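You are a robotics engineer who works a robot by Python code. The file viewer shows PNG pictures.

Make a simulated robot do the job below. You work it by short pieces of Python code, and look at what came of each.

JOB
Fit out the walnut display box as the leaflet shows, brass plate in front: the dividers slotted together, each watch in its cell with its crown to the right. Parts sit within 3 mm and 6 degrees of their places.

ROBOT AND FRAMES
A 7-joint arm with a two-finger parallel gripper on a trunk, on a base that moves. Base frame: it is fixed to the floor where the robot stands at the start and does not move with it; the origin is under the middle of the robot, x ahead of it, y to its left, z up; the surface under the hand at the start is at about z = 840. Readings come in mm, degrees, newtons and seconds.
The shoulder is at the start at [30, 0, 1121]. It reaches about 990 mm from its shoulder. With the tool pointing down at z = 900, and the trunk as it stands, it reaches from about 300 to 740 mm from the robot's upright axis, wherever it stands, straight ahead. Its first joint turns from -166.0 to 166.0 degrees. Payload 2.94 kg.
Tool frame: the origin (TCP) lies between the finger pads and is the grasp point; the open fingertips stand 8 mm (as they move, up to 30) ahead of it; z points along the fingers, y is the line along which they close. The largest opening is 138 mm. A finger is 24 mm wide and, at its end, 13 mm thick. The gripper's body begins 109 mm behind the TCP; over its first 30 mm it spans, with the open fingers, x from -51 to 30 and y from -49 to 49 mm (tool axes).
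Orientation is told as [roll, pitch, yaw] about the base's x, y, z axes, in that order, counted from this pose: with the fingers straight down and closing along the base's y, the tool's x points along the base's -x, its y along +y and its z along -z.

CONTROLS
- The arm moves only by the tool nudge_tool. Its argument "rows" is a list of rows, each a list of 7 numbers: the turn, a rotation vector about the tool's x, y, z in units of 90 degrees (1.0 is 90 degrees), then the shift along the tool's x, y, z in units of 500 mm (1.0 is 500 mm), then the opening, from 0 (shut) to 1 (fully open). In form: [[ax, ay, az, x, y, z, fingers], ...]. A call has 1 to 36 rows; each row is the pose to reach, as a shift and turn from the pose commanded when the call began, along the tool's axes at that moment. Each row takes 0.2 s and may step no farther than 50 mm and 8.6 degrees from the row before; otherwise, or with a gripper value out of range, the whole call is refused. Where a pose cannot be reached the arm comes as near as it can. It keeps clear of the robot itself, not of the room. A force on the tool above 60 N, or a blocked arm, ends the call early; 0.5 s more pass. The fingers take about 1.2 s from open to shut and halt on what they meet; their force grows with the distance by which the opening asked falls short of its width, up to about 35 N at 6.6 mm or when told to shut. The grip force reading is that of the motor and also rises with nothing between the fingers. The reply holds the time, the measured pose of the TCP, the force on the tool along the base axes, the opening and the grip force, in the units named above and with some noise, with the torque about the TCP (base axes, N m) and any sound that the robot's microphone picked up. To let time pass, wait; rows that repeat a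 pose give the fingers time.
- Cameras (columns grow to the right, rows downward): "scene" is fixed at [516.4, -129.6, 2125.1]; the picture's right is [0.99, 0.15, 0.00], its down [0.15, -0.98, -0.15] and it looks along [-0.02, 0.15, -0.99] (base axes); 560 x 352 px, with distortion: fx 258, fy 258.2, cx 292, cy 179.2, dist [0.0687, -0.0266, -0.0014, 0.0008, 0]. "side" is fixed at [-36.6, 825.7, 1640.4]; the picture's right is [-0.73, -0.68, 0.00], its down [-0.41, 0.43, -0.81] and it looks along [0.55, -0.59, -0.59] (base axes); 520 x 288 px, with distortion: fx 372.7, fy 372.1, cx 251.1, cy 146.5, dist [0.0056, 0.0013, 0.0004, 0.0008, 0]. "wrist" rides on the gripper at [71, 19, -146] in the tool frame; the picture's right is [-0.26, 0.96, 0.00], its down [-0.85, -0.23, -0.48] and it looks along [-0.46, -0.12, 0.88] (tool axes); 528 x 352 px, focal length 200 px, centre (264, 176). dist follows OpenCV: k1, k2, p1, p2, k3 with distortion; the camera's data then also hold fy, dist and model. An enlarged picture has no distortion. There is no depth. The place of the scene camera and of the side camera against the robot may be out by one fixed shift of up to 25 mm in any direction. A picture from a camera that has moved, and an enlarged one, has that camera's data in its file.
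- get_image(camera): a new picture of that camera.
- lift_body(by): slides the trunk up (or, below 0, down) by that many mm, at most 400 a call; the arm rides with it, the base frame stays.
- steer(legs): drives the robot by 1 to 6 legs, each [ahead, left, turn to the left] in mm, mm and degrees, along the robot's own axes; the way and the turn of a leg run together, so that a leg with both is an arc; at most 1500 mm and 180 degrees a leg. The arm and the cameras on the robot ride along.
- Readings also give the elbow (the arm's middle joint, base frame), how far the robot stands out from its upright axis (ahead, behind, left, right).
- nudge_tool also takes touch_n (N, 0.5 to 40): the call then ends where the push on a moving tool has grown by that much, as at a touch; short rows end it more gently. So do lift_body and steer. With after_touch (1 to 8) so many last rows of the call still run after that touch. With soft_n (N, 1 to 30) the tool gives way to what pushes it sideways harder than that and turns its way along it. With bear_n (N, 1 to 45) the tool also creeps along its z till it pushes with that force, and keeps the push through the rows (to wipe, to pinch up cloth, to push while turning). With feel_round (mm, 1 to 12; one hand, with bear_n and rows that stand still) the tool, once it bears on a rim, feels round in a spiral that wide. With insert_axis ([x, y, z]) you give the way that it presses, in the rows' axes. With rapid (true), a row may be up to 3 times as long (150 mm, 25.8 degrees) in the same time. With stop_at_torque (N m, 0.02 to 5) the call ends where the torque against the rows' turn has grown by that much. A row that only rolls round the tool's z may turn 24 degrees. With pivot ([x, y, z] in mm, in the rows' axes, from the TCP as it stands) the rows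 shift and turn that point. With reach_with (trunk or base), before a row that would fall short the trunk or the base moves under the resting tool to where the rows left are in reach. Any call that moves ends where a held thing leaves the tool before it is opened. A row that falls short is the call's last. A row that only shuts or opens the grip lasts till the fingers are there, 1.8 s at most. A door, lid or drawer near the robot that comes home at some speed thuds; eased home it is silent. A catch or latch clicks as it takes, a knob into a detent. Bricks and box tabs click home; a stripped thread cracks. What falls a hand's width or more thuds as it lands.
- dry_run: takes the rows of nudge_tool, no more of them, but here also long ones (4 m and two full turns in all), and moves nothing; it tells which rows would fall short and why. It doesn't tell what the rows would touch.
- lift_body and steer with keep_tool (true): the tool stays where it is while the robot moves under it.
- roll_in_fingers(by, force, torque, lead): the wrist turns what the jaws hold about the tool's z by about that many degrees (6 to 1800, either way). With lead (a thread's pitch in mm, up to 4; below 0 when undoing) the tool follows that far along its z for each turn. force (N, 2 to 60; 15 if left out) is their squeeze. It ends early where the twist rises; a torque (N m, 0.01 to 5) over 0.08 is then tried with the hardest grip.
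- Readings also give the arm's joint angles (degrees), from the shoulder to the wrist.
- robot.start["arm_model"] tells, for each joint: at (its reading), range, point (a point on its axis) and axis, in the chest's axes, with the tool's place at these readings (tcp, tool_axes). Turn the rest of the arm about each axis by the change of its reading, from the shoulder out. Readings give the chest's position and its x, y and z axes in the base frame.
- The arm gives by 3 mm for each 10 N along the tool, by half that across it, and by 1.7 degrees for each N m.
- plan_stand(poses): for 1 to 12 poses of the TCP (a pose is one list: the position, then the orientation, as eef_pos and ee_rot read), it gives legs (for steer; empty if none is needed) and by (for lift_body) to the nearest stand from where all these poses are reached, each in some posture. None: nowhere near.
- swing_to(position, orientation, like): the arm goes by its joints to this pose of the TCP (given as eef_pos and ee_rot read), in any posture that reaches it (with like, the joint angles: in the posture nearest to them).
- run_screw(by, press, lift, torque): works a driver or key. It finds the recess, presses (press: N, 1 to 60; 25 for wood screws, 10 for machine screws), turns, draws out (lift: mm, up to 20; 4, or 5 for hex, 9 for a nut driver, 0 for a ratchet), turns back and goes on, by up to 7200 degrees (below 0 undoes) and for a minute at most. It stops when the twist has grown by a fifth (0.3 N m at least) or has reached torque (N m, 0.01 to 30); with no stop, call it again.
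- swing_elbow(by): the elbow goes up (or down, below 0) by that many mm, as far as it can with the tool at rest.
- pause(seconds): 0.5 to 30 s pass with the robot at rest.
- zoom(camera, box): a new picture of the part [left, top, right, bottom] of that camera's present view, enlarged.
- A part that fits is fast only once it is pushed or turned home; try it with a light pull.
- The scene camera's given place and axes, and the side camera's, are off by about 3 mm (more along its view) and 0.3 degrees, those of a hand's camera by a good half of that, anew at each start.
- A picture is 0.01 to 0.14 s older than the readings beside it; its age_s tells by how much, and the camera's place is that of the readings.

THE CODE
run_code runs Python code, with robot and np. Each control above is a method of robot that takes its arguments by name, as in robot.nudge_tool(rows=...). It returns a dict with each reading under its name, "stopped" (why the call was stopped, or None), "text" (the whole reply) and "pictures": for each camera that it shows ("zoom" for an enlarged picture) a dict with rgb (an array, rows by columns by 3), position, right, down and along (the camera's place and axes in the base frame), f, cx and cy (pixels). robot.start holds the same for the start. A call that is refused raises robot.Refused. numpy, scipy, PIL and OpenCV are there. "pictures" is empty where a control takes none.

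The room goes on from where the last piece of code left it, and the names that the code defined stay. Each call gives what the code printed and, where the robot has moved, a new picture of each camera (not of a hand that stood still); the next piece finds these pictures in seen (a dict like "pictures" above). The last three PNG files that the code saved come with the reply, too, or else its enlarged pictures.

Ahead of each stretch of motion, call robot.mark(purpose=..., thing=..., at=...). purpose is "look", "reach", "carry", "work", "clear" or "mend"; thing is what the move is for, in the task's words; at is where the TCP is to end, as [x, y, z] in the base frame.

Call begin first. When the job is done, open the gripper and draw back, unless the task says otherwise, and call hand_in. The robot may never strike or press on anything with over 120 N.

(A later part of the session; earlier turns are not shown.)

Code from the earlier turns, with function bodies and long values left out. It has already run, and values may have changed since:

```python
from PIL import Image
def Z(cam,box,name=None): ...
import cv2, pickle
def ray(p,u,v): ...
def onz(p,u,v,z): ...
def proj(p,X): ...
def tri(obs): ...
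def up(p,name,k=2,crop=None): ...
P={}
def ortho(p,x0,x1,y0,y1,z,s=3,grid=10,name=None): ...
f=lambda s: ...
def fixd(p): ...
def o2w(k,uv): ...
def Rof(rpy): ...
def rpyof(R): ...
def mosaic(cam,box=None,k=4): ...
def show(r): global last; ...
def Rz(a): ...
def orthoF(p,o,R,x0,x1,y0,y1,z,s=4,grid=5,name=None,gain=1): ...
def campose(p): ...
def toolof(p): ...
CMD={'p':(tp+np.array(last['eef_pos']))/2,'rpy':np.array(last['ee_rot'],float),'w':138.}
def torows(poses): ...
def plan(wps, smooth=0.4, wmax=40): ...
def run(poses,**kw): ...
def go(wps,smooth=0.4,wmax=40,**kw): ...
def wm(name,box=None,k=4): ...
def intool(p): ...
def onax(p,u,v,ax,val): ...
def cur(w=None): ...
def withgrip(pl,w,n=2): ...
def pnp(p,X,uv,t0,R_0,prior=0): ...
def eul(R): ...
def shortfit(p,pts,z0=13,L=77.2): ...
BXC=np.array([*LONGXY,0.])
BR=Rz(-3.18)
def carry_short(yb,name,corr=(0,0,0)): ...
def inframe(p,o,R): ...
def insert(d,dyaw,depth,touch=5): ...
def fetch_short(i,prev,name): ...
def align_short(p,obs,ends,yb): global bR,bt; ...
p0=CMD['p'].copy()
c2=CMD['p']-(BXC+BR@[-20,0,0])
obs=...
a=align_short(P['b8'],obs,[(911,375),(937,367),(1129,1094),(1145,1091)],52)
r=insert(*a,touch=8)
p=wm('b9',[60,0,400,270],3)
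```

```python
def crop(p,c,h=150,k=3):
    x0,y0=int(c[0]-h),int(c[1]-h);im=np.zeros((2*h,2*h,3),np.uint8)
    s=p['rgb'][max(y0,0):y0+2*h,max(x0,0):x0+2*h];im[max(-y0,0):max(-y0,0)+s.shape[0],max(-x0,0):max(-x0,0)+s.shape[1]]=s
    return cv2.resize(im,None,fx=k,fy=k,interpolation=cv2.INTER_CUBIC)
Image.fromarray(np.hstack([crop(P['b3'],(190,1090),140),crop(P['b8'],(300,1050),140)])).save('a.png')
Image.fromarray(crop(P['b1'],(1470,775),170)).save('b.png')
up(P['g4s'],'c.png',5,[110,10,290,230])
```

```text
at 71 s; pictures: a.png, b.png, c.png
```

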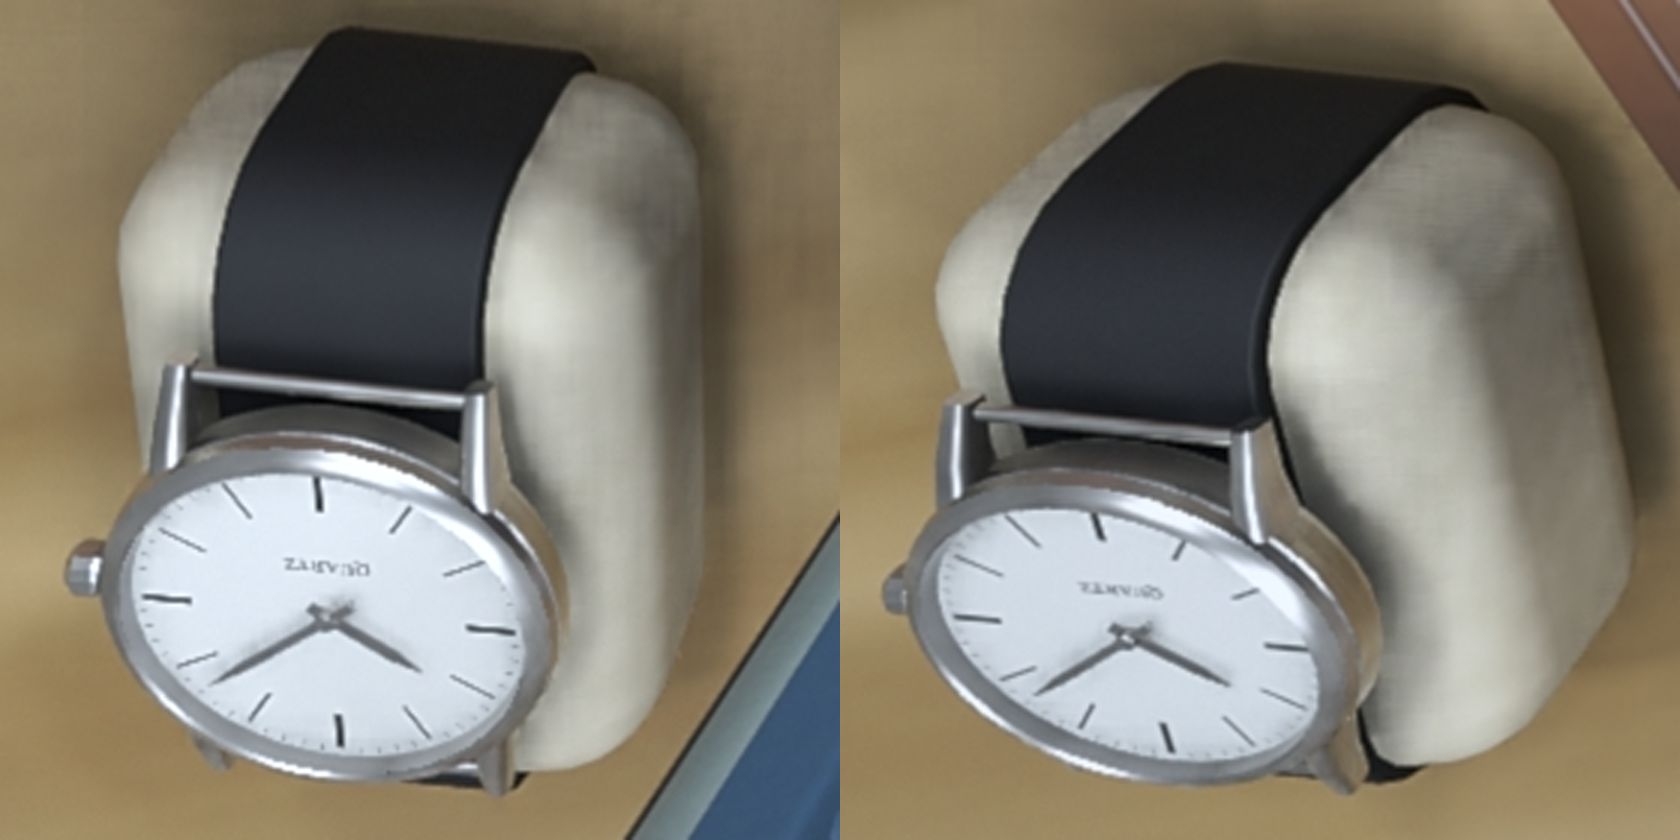

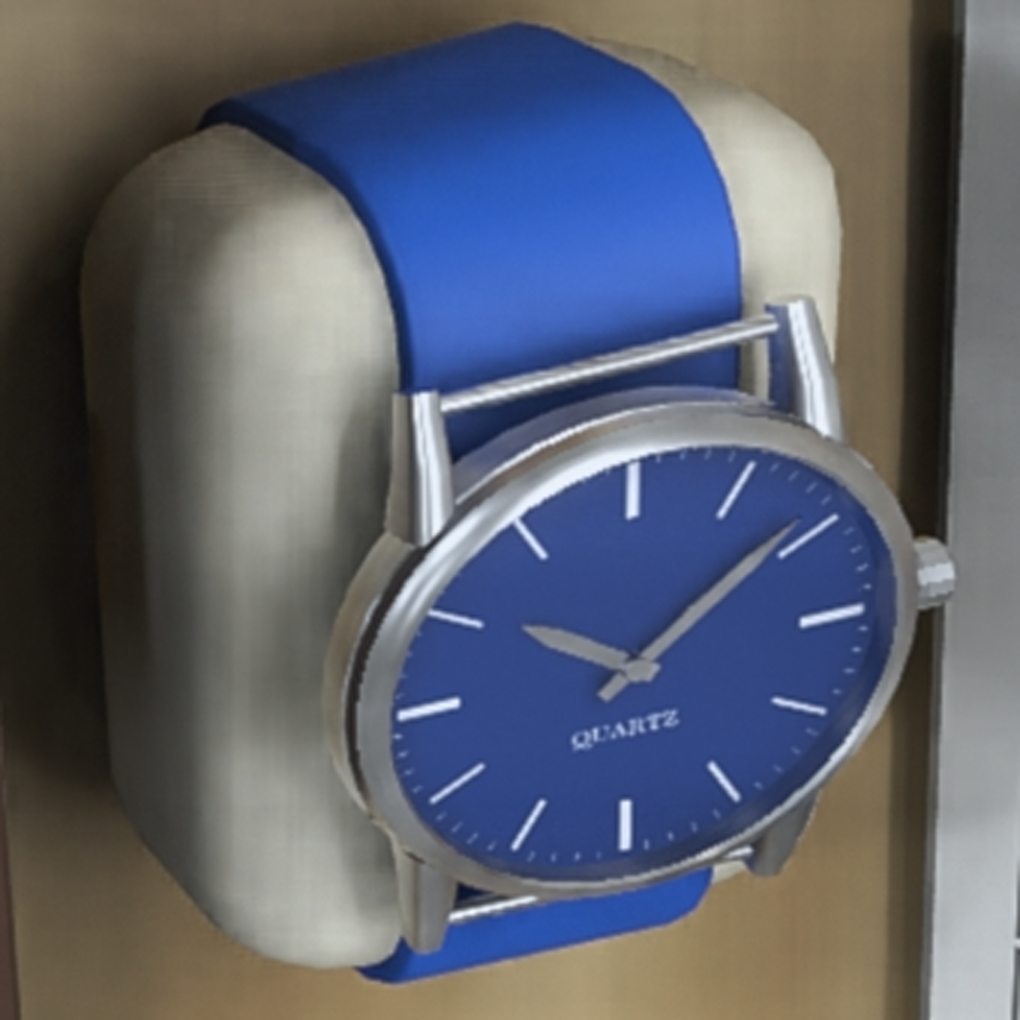

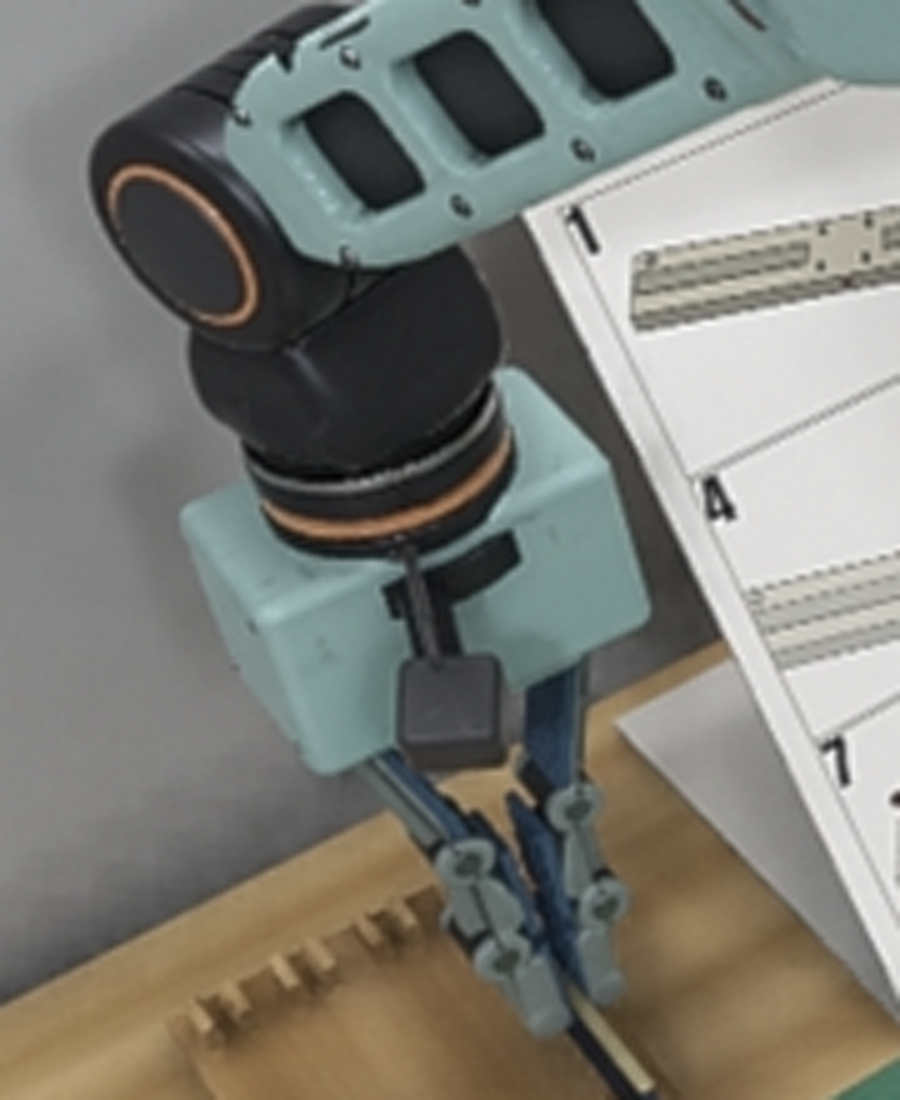

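```python
OBS={'b8':obs,'b3':[((-84,-112,0),(167,509)),((-84,112,0),(1475,119)),((84,112,0),(1365,982)),((-74,-48.3,0),(515,470)),((-74,-3.7,0),(757,402)),((-74,3.7,0),(800,390)),((-74,48.3,0),(1059,315)),((-74,55.7,0),(1105,301)),
((74,-3.7,0),(863,1050)),((74,3.7,0),(892,1044)),((74,48.3,0),(1084,1005)),((74,55.7,0),(1116,998)),((74,102,-32),(1243,891))]}
BT=np.array([439.9,-91.4,879.5]);BRm=Rz(-3.22)
def viabox(p,obs):
    t,R,e=pnp(p,[o[0] for o in obs],[o[1] for o in obs],[440,-91,878],Rz(-3.3))
    return inframe(inframe(p,t,R),-BRm.T@BT,BRm.T)
A=viabox(P['b3'],OBS['b3']);B=viabox(P['b8'],OBS['b8'])
pa={'c':(328,617),'6':(319,493),'12':(339,730),'3':(167,599),'9':(491,630),'barR':(195,376),'barL':(463,402),'lugR':(178,366),'lugL':(477,394)}
pb={'c':(290,636),'6':(258,527),'12':(326,738),'3':(137,619),'9':(447,648),'barR':(135,411),'barL':(392,436),'lugR':(115,405),'lugL':(405,432)}
ua=lambda u:np.array(u)/3+[50,950];ub=lambda u:np.array(u)/3+[160,910]
X={k:tri([(A,*ua(pa[k])),(B,*ub(pb[k]))]) for k in pa}
c=np.mean([X[k][0] for k in('3','6','9','12')],0);d=X['12'][0]-X['6'][0];yw=np.degrees(np.arctan2(d[1],d[0]));print(c,yw)
for k in X: print(k,Rz(yw).T@(X[k][0]-c),X[k][1])
Aw=inframe(A,c,Rz(yw));Bw=inframe(B,c,Rz(yw))
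for z in(-7,-8,-9,-10): print(z,'strap edges',onz(Aw,*ua((215,350)),z),onz(Aw,*ua((476,375)),z),onz(Bw,*ub((166,385)),z),onz(Bw,*ub((416,410)),z))
print('lug low',onax(Aw,*ua((495,381)),1,13.3),onax(Bw,*ub((430,416)),1,13.3))
# body
g=fixd(P['g4s']);gt=inframe(g,np.array([731,580.4,892.5]),Rof([0,0,-4.6]))
for u in[(312,775),(652,622),(272,610),(610,458)]: print('body',onax(gt,110+u[0]/5,10+u[1]/5,0,30))
for u in[(178,512),(515,366)]: print('body',onax(gt,110+u[0]/5,10+u[1]/5,0,-30))
gs=inframe(fixd(P['w_sc']),np.array([335.3,-273.8,1113.5]),Rof([0,0,0.1]))
for u in[(137,183),(255,195),(292,256),(283,318),(245,252),(170,375)]: print('top',onz(gs,u[0]/2,u[1]/2,-170))
```

```text
[ 486.89 -275.46  884.68] -25.773894420693658
c [-0.08  0.02  0.32] [0.23, 0.23]
6 [-13.36   0.     0.02] [0.07, 0.07]
12 [13.48  0.   -0.05] [0.24, 0.24]
3 [  0.48 -13.72  -0.4 ] [0.22, 0.22]
9 [-0.6  13.71  0.43] [0.23, 0.23]
barR [-21.36 -11.01  -3.84] [0.32, 0.32]
barL [-22.07  11.01  -3.29] [0.3, 0.3]
lugR [-22.51 -12.08  -3.37] [0.21, 0.21]
lugL [-22.8   12.17  -3.4 ] [0.16, 0.16]
-7 strap edges [-21.17 -10.6   -7.  ] [-21.46  10.91  -7.  ] [-21.92 -10.49  -7.  ] [-21.94  10.68  -7.  ]
-8 strap edges [-20.3  -11.06  -8.  ] [-20.58  10.55  -8.  ] [-20.85 -11.42  -8.  ] [-20.87   9.86  -8.  ]
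-9 strap edges [-19.42 -11.52  -9.  ] [-19.71  10.2   -9.  ] [-19.78 -12.35  -9.  ] [-19.8    9.03  -9.  ]
-10 strap edges [-18.54 -11.98 -10.  ] [-18.83   9.84 -10.  ] [-18.71 -13.29 -10.  ] [-18.73   8.21 -10.  ]
lug low [-23.15  13.3   -4.57] [-23.38  13.3   -5.13]
body [  30.     48.04 -116.41]
body [  30.    -46.19 -112.98]
body [  30.     43.11 -171.2 ]
body [  30.    -47.47 -171.04]
body [ -30.     45.72 -167.47]
body [ -30.    -47.13 -167.93]
top [  29.46   46.21 -170.  ]
top [ -33.86   49.39 -170.  ]
top [ -58.89   21.24 -170.  ]
top [ -59.79  -10.67 -170.  ]
top [ -33.92   19.57 -170.  ]
top [  -6.44  -47.79 -170.  ]
at 71 s; pictures: none, as the robot has not moved
```

```python
robot.mark(purpose='clear',thing='third short divider',at=CMD['p'].tolist())
run([cur(15)])
robot.mark(purpose='reach',thing='black watch',at=[487,-275,907])
p0=CMD['p'].copy()
pl=plan([(p0+[0,0,42],None,None,100),(p0+[3,-10,70],[0,0,5],20,200),([450,-130,985],[0,0,40],60,150)])
t=robot.dry_run(rows=torows(pl))['text'];assert t=='every row is in reach',t
r=run(pl)
r=robot.steer(legs=[[-54,-650,0]],keep_tool=True);show(r);print(r['text'])
P['s3']=Z('scene',[228,176,322,235]);up(P['s3'],'a.png',2)
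P['si3']=Z('side',[280,130,390,195]);up(P['si3'],'b.png',2)
```

```text
t 71.9 pos [424.8, -35.9, 895.5] rot [-0.3, -0.2, -3.5] F [0.2, 0.6, 0.2] T [0.04, -0.03, 0.01] w 14.7 g 0.0 stop None
t 74.4 pos [450.0, -127.6, 986.5] rot [0.3, 0.1, 39.9] F [-0.5, 0.2, 0.3] T [-0.01, 0.02, 0.01] w 60.0 g 0.2 stop None
t 87.9 pos [450.6, -137.5, 985.8] rot [0.2, 0.1, 39.9] F [0.2, -0.3, 0.1] T [-0.01, 0.01, -0.03] w 60.0 g 0.1 stop None
t: 87.9
eef_pos: [450.6, -137.5, 985.8]
ee_rot: [0.2, 0.1, 39.9]
force: [0.2, -0.3, 0.1]
torque: [-0.01, 0.01, -0.03]
gripper_width: 60.0
grasp_force: 0.1
joint angles: [0.1, 10.4, 17.9, 122.8, -4.3, 47.5, -19.1]
elbow: [185.3, -235.8, 1468.9]
trunk travel left (down, up): [-342.0, 111.0]
robot x, y, heading: [57.6, -241.1, 0.2]
stands out: [444.0, 283.0, 283.0, 283.0]
chest position: [59.7, -245.8, 1122.0]
chest axes: [[1.0, 0.0054, -0.0001], [-0.0054, 1.0, 0.0006], [0.0001, -0.0006, 1.0]]
at 88 s; pictures: scene, wrist, side, a.png, b.png
```

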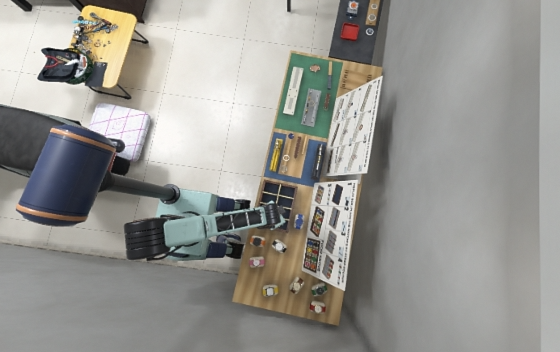

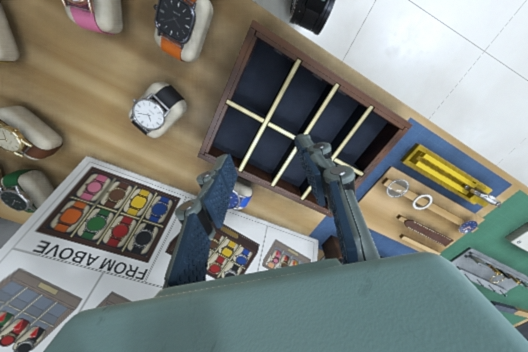

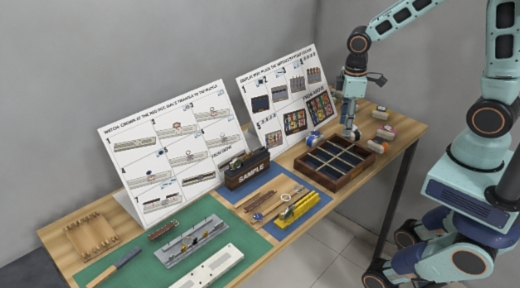

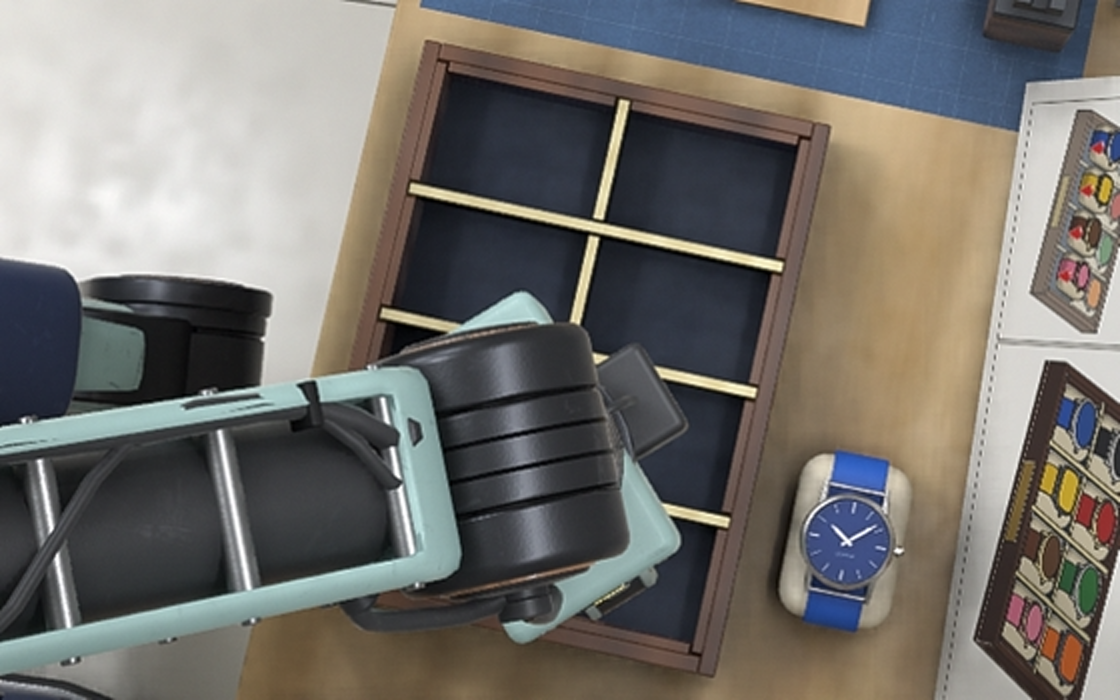

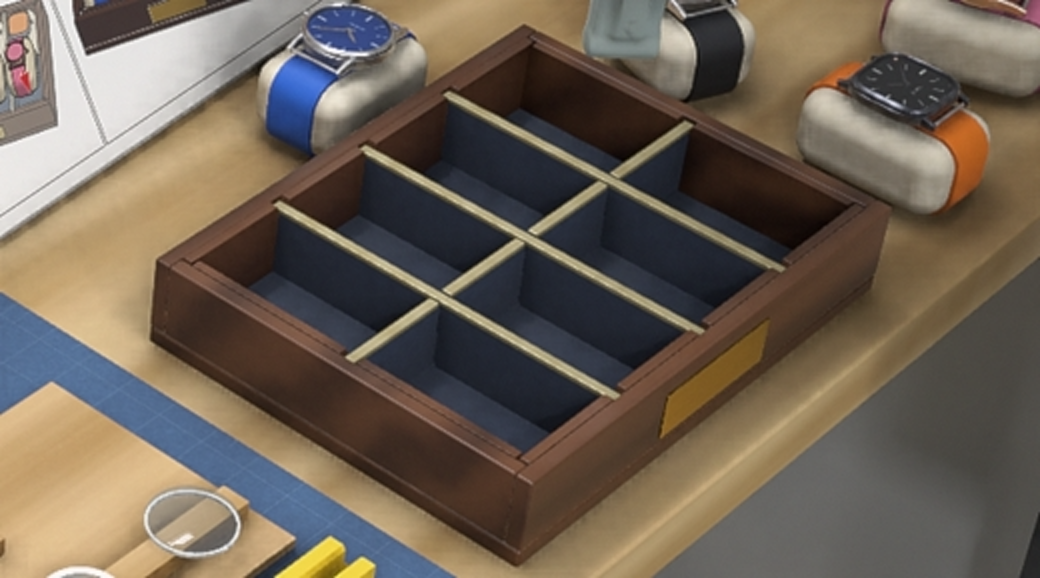

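```python
p=wm('m2',[0,0,440,270],4)
tp,tR=toolof(p);CMD.update(p=(tp+np.array(last['eef_pos']))/2,rpy=np.array([0,0,(rpyof(tR)[2]+last['ee_rot'][2])/2]))
pl=plan([([484,-265,950],[0,0,64.2],58,200),([487,-275,926],None,None,90)])
t=robot.dry_run(rows=torows(pl))['text'];assert t=='every row is in reach',t
r=run(pl)
p=wm('k1',[160,60,372,260],5);up(p,'a.png',1)
P['k1s']=Z('side',[308,100,396,150]);up(P['k1s'],'b.png',2)
```

```text
m2 cam-tool [ 451.06 -138.48  985.27] [ 0.05  0.01 39.88] cmd [ 450. -130.  985.] [ 0.  0. 40.] (1080, 1760, 3)
t 89.6 pos [487.2, -274.8, 926.7] rot [0.2, 0.0, 64.2] F [0.9, -0.4, 0.0] T [-0.04, 0.0, 0.02] w 56.9 g 0.1 stop None
k1 cam-tool [ 485.43 -276.25  925.63] [ 0.24 -0.   64.24] cmd [ 487. -275.  926.] [ 0.   0.  64.2] (1000, 1060, 3)
at 90 s; pictures: scene, wrist, side, a.png, b.png
```

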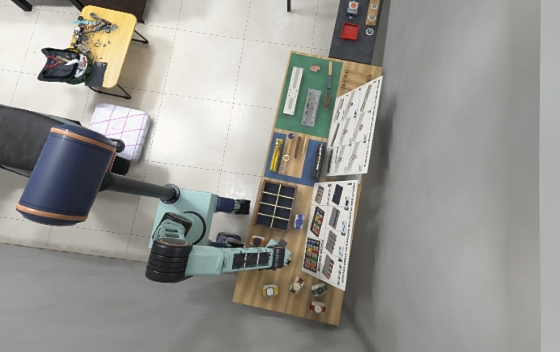

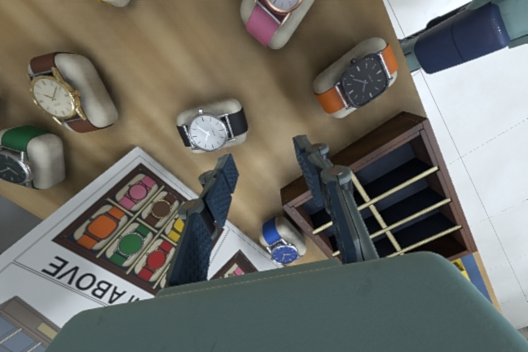

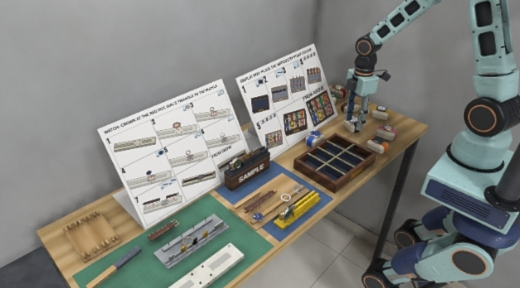

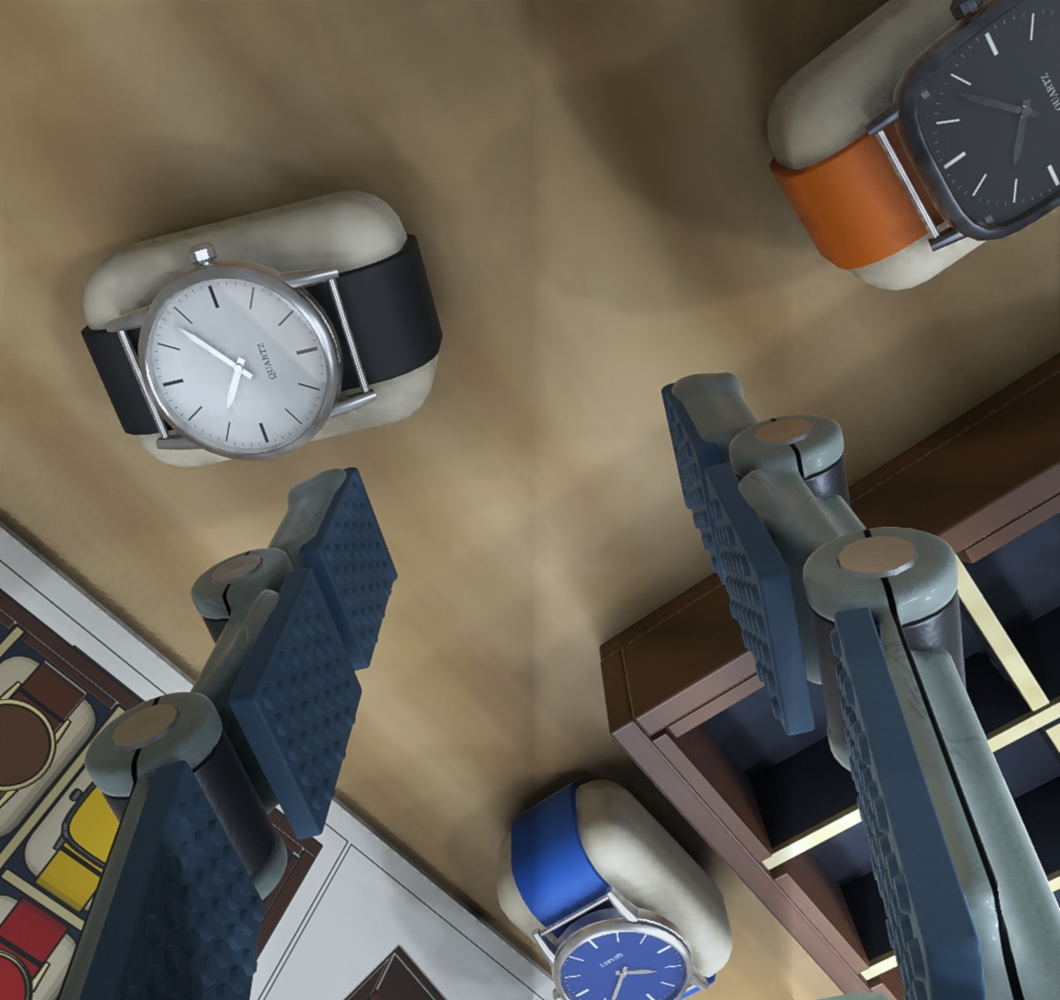

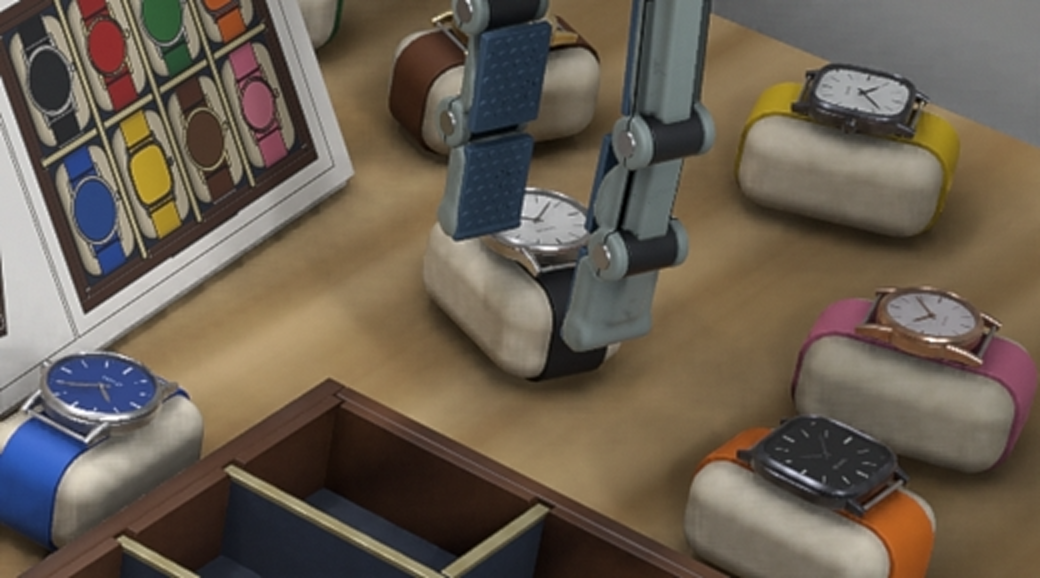

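```python
p=wm('k1f',[0,0,528,280],4);up(p,'a.png',0.75)
ortho(P['m2'],330,730,-500,60,879.5,2,20,'b.png')
ortho(P['k1f'],330,730,-560,0,879.5,2,20,'c.png')
print(onz(P['k1'],240,367,884.7),last['text'])
```

```text
k1f cam-tool [ 485.43 -276.25  925.63] [ 0.24 -0.   64.24] cmd [ 487. -275.  926.] [ 0.   0.  64.2] (1120, 2112, 3)
[ 513.58 -325.07  884.7 ] t: 89.6
eef_pos: [487.2, -274.8, 926.7]
ee_rot: [0.2, 0.0, 64.2]
force: [0.9, -0.4, 0.0]
torque: [-0.04, 0.0, 0.02]
gripper_width: 56.9
grasp_force: 0.1
joint angles: [16.8, 20.1, 13.9, 121.7, -7.4, 39.2, -61.8]
elbow: [241.1, -281.4, 1449.0]
joints allow a turn about the tool's z of: [300.0, -160.0]
trunk travel left (down, up): [-342.0, 111.0]
robot x, y, heading: [57.5, -240.9, 0.2]
stands out: [483.0, 283.0, 283.0, 283.0]
chest position: [59.5, -245.3, 1122.0]
chest axes: [[1.0, 0.0054, 0.0], [-0.0054, 1.0, 0.0], [0.0, 0.0, 1.0]]
at 90 s; pictures: a.png, b.png, c.png
```

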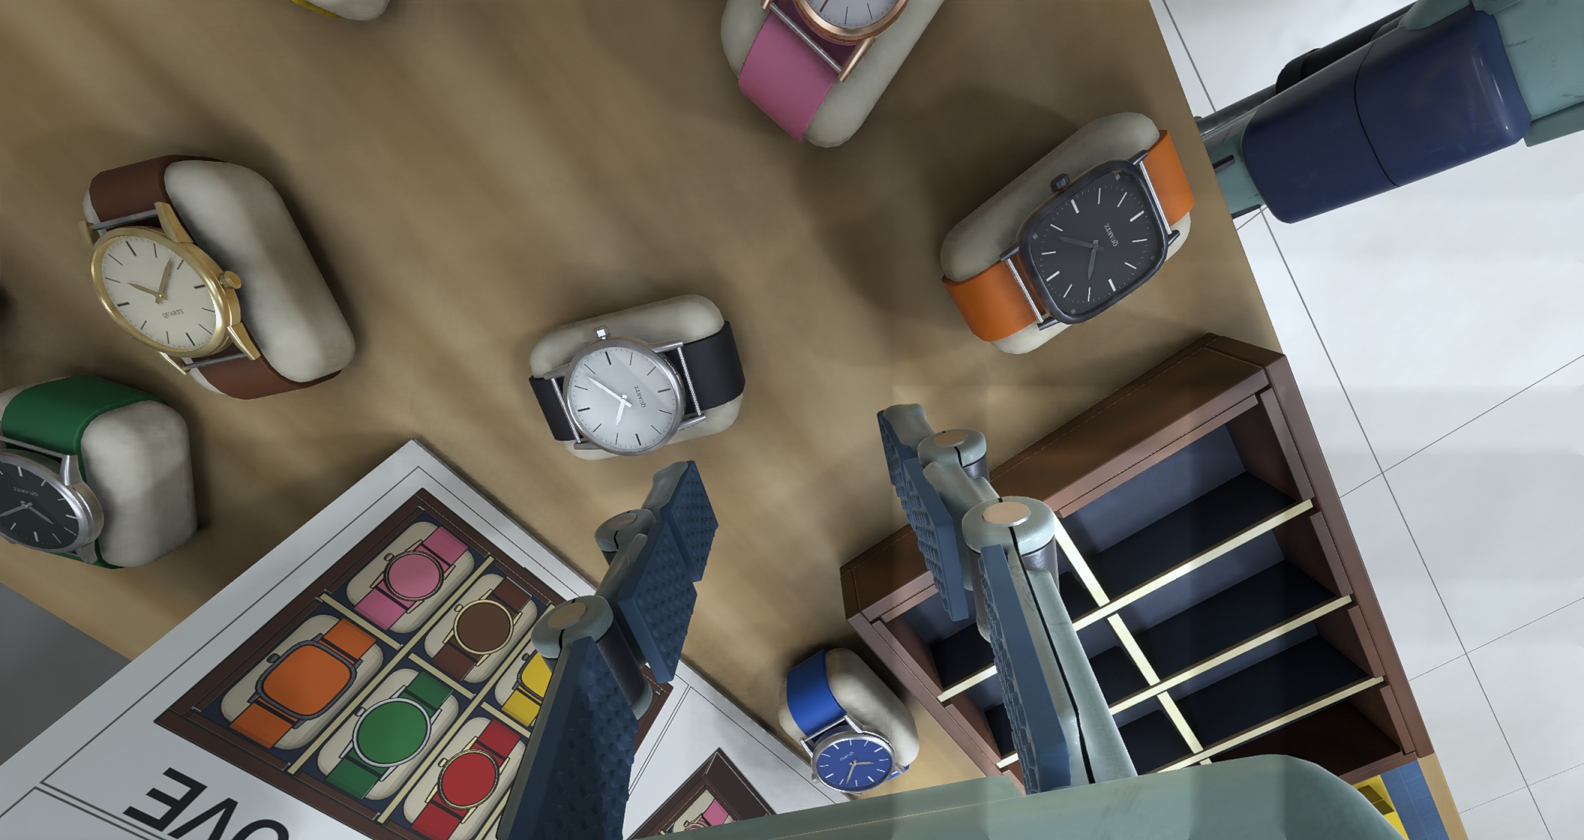

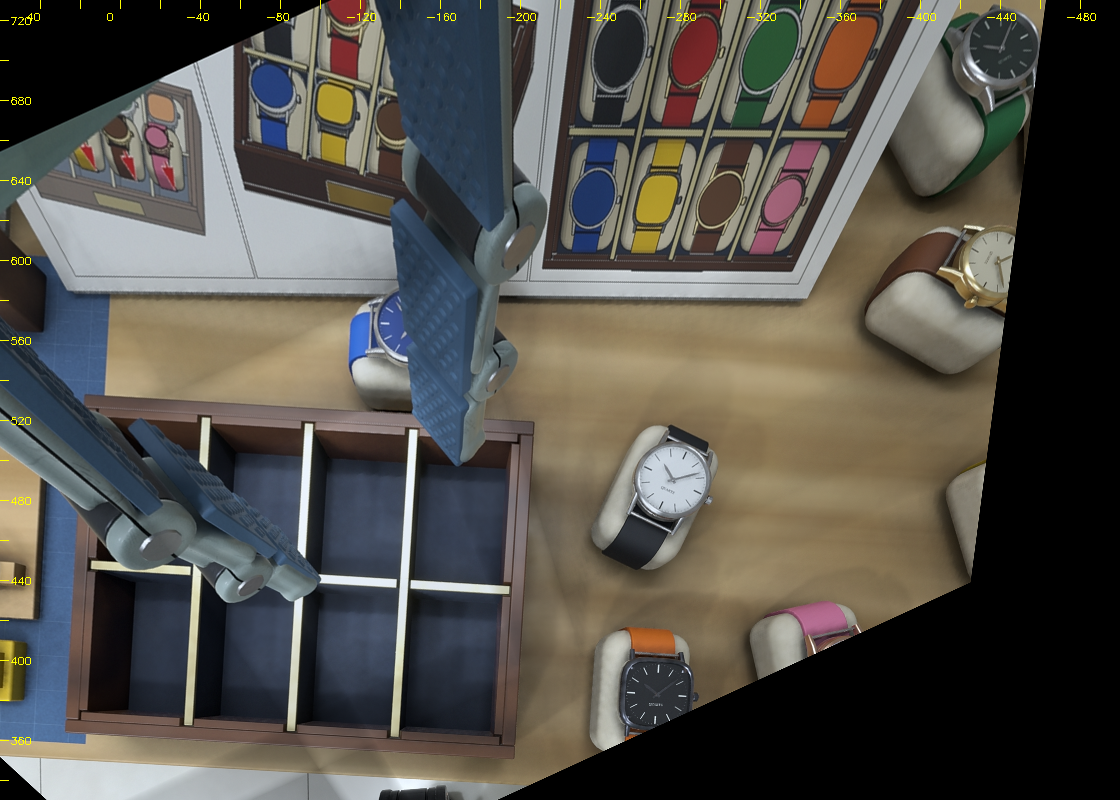

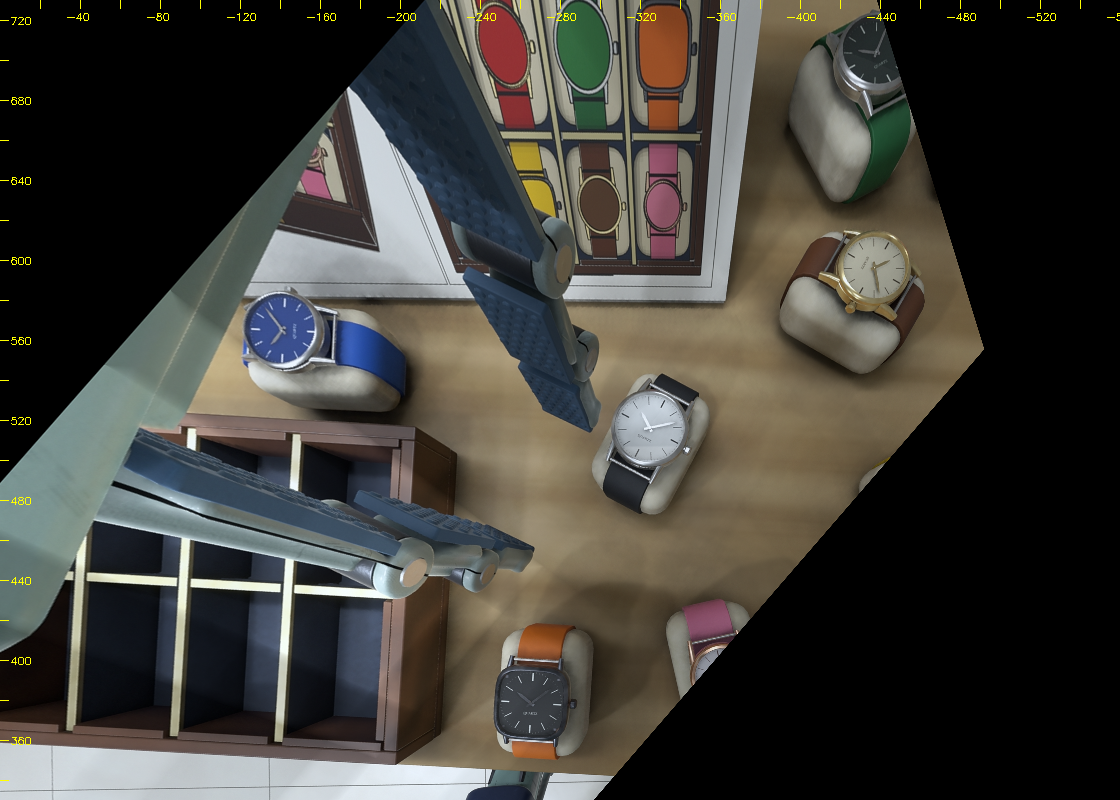

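```python
print(tri([(P['k1'],240,367),(fixd(P['k1s']),538/2,219/2)]))
def watchfit(p,t12,t3,t6,t9,z,bars=None):
    X=np.array([onz(p,*u,z) for u in(t12,t3,t6,t9)]);c=X.mean(0)
    d=X[0]-X[2];e=X[3]-X[1];y1=np.degrees(np.arctan2(d[1],d[0]));y2=np.degrees(np.arctan2(-e[0],e[1]))
    print('centre',c,'yaw',y1,y2,'dia',np.linalg.norm(d),np.linalg.norm(e))
    y2=y1+(y2-y1+180)%360-180
    return c,(y1+y2)/2
c,yw=watchfit(P['k1'],(173,382.5),(214.5,296),(307,351),(264,432.5),884.7)
print([onz(P['k1'],*u,881.2) for u in[(121,331),(163,437),(332,280),(366,392)]])
# finger geometry from the knuckle caps
for nm,box0,us in[('m0',None,[(1045,370),(66,605)]),('h1',None,[(746,717),(460,789)]),('g1',None,[(702,782),(501,833)]),('k1',None,[(782,431),(237,569)])]:
    q=intool(P[nm]);X=np.array([onax(q,*u,0,13) for u in us]);print(nm,P[nm]['rd']['gripper_width'],X.ravel(),X[0,1]-X[1,1]-P[nm]['rd']['gripper_width'])
q=intool(P['k1'])
for u,y in[((662,388),28.45),((358,469),-28.45),((398,576),-28.45)]: print(onax(q,*u,1,y))
print(tri([(P['k1'],398,576),(fixd(P['k1s']),459/2,240/2)]),tri([(P['k1'],358,469),(fixd(P['k1s']),521/2,227/2)]))
p=wm('k1b',[160,60,372,260],3);up(p,'a.png',1)
```

```text
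(array([ 512.98, -325.17,  884.83]), [0.52, 0.52])
centre [ 513.57 -325.13  884.7 ] yaw -27.943062269548452 -28.412703988289877 dia 26.920849037568733 27.048506075393547
[array([ 526.77, -344.43,  881.2 ]), array([ 537.41, -325.5 ,  881.2 ]), array([ 489.67, -324.73,  881.2 ]), array([ 500.17, -305.4 ,  881.2 ])]
m0 137.8 [ 13.    82.   -31.2   13.   -82.08 -30.87] 26.280315764963547
h1 16.5 [ 13.    22.28  -9.71  13.   -21.78  -9.93] 27.562797879819044
g1 3.8 [ 13.    15.6  -11.15  13.   -15.1  -11.49] 26.89577596225254
k1 56.9 [ 13.    42.31  -8.98  13.   -41.83  -9.67] 27.241915298075774
[14.62 28.45 17.65]
[ 10.88 -28.45  27.3 ]
[-12.44 -28.45  27.27]
(array([ 515.77, -277.39,  897.74]), [0.74, 0.74]) (array([ 505.76, -298.36,  897.31]), [0.76, 0.76])
k1b cam-tool [ 485.43 -276.25  925.63] [ 0.24 -0.   64.24] cmd [ 487. -275.  926.] [ 0.   0.  64.2] (600, 636, 3)
at 90 s; pictures: a.png
```

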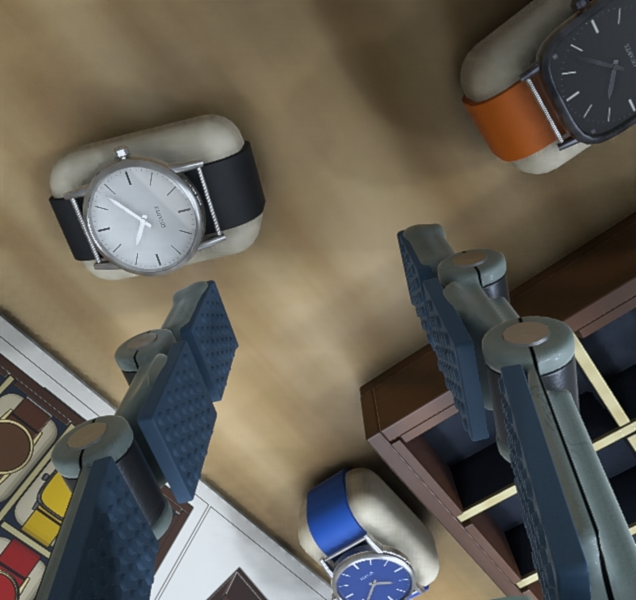

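```python
GOFF=np.array([-0.9,0.3,23.6])
def grasp_target(p,c,yw):
    tp,tR=toolof(p);y0=rpyof(tR)[2]
    dy=((yw+90-y0)+90)%180-90
    rpy=CMD['rpy']+[0,0,dy]
    return CMD['p']+(c-Rof([0,0,y0+dy])@GOFF-tp),rpy
g,rpy=grasp_target(P['k1'],c,-28.2);print(g,rpy)
robot.mark(purpose='reach',thing='black watch',at=g.tolist())
r=go([([g[0],g[1],CMD['p'][2]],rpy,None,100),(g,None,None,30)])
p=wm('k2',[200,110,340,200],6);up(p,'a.png',1.5)
P['k2s']=Z('side',[300,95,388,145]);up(P['k2s'],'b.png',2)
```

```text
[ 514.98 -324.82  908.67] [ 0.    0.   61.76]
t 91.5 pos [514.7, -325.3, 909.1] rot [0.3, 0.1, 61.7] F [0.5, 0.6, 0.4] T [0.03, 0.0, -0.03] w 56.9 g 0.0 stop None
k2 cam-tool [ 514.21 -326.82  909.56] [ 0.16  0.07 61.75] cmd [ 514.98 -324.82  908.67] [ 0.    0.   61.76] (540, 840, 3)
at 92 s; pictures: scene, wrist, side, a.png, b.png
```

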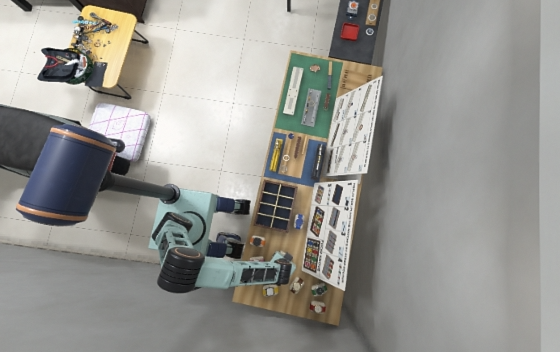

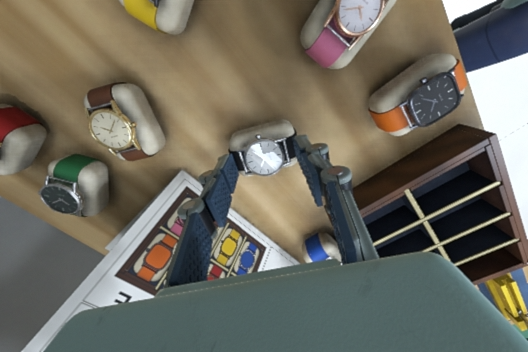

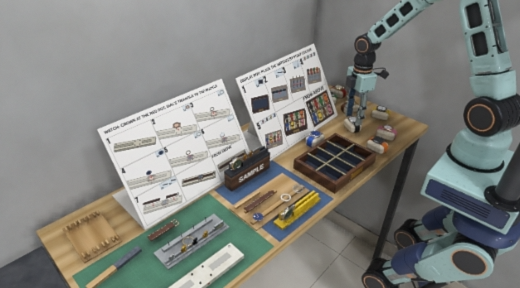

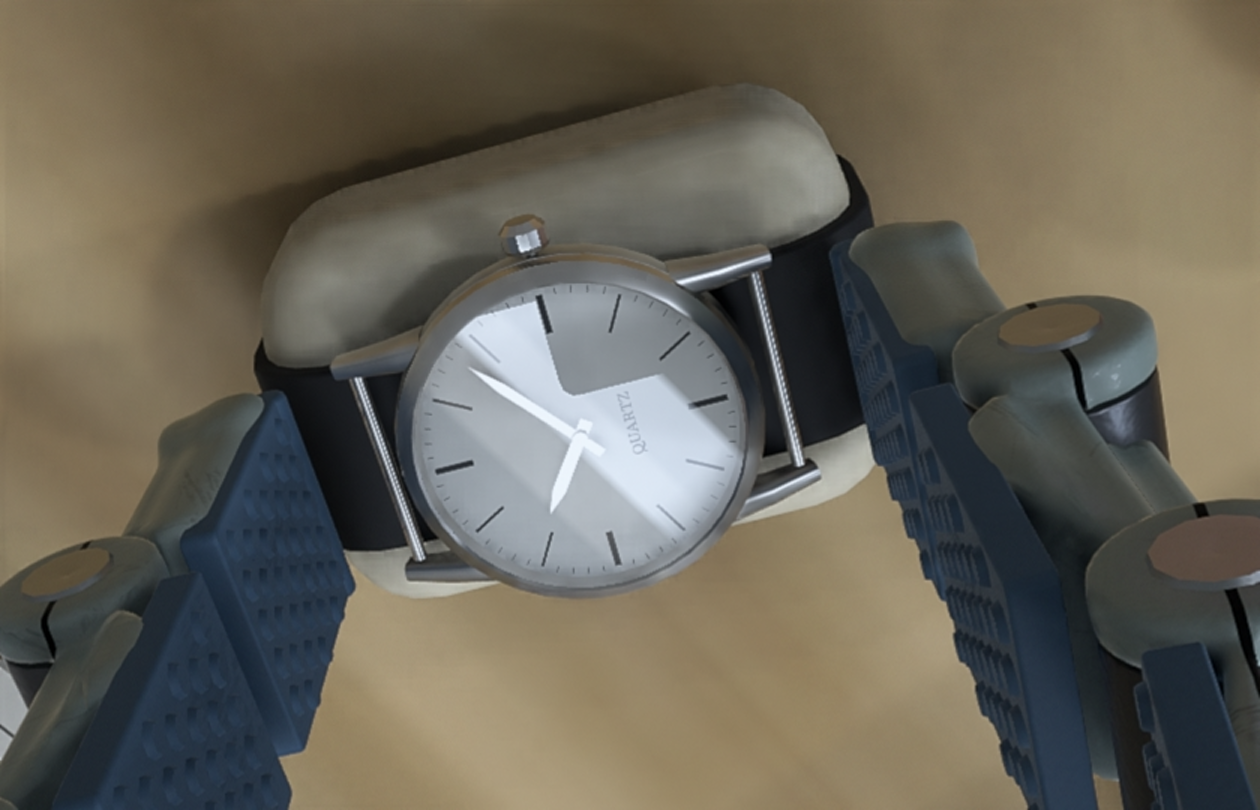

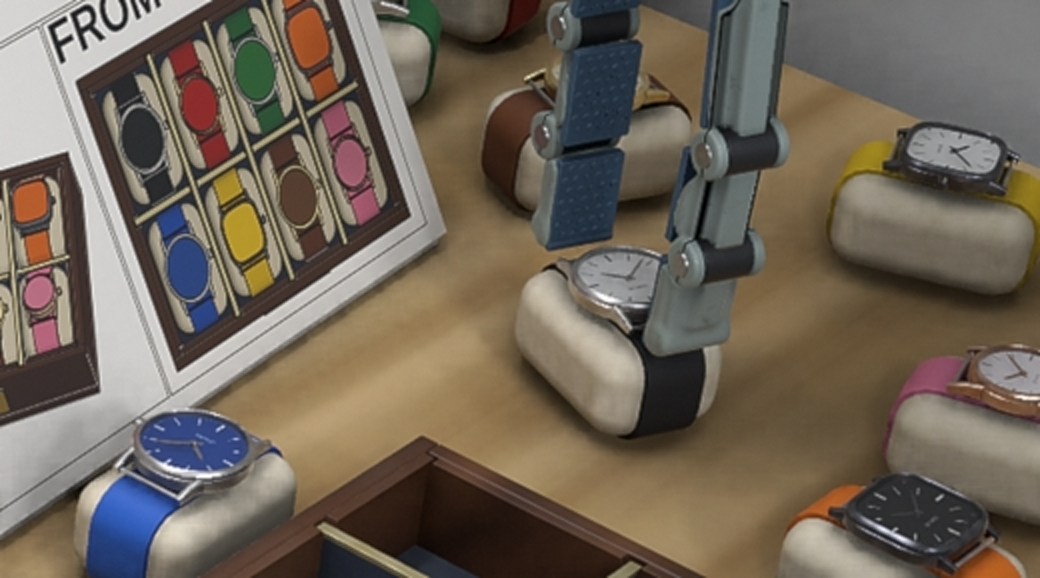

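```python
p=P['k2'];tp,tR=toolof(p);S=fixd(P['k2s'])
for nm,u,v in[('dial',(582,438),(624,275)),('tipfar',(355,587),(549,249)),('tipnear',(284,393),(612,238))]:
    X,e=tri([(p,u[0]/1.5,u[1]/1.5),(S,v[0]/2,v[1]/2)]);print(nm,X,tR.T@(X-tp),e)
T=np.array([(455,467),(545,314),(708,401),(614,548)])/1.5
for z in(23.6,25): watchfit(intool(p),*T,z)
up(P['k2s'],'a.png',6,[240,80,400,230])
```

```text
dial [ 514.82 -325.7   884.07] [-1.3  -0.08 25.49] [0.19, 0.19]
tipfar [ 545.33 -329.03  880.33] [-12.82 -28.55  29.14] [0.7, 0.7]
tipnear [ 533.97 -349.81  880.13] [ 10.86 -28.37  29.37] [0.8, 0.8]
centre [ 0.03  0.23 23.6 ] yaw -90.60219374560222 89.94336437265716 dia 26.82490522964991 26.847624638258544
centre [-0.55  0.07 25.  ] yaw -90.60219374560221 89.94336437265714 dia 27.046337230366365 27.069244181263038
at 92 s; pictures: a.png
```

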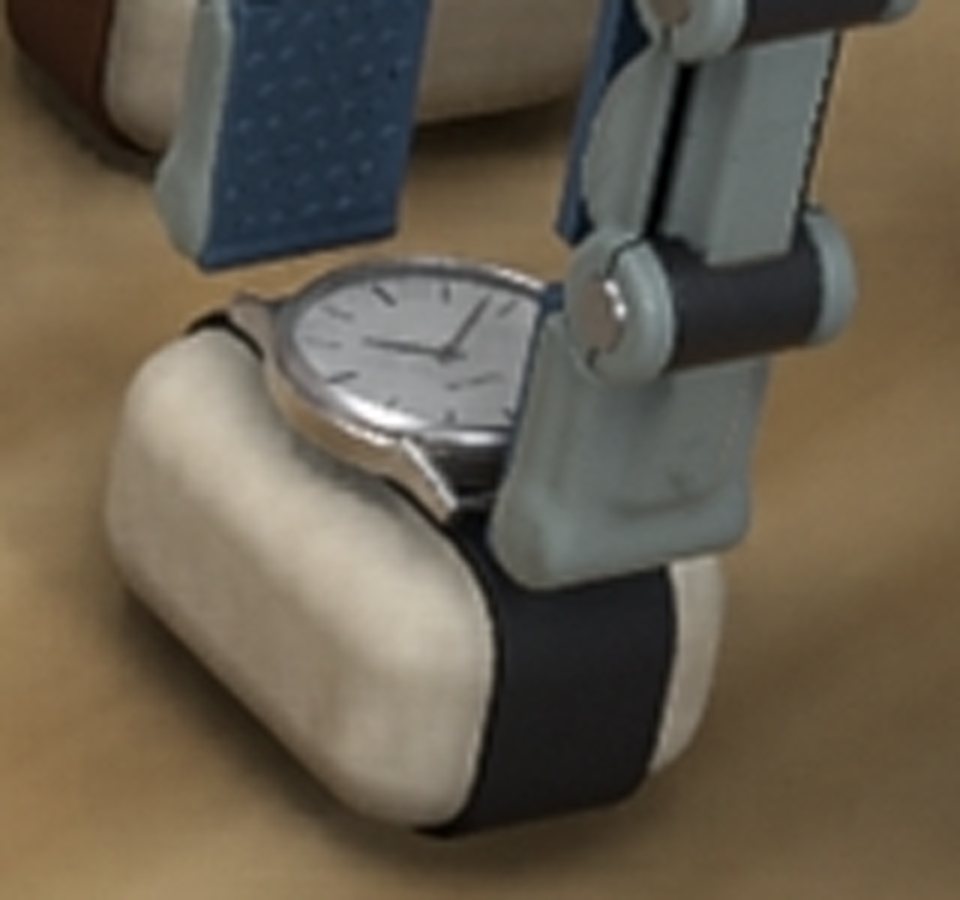

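```python
r=run(withgrip(plan([(CMD['p']+[0,0,-2.4],CMD['rpy']+[0,0,0.3],None,15)],smooth=0.2),25))
p=wm('k3',[200,110,340,200],6);up(p,'a.png',1.5)
P['k3s']=Z('side',[300,95,388,145]);up(P['k3s'],'b.png',6,[240,80,400,230])
```

```text
t 93.0 pos [514.8, -324.6, 907.1] rot [0.2, 0.1, 62.1] F [0.0, 0.7, 2.5] T [0.0, 0.0, -0.04] w 45.7 g 34.9 stop None
k3 cam-tool [ 514.66 -326.38  907.21] [ 0.26  0.   62.16] cmd [ 514.98 -324.82  906.27] [ 0.    0.   62.06] (540, 840, 3)
at 93 s; pictures: scene, wrist, side, a.png, b.png
```

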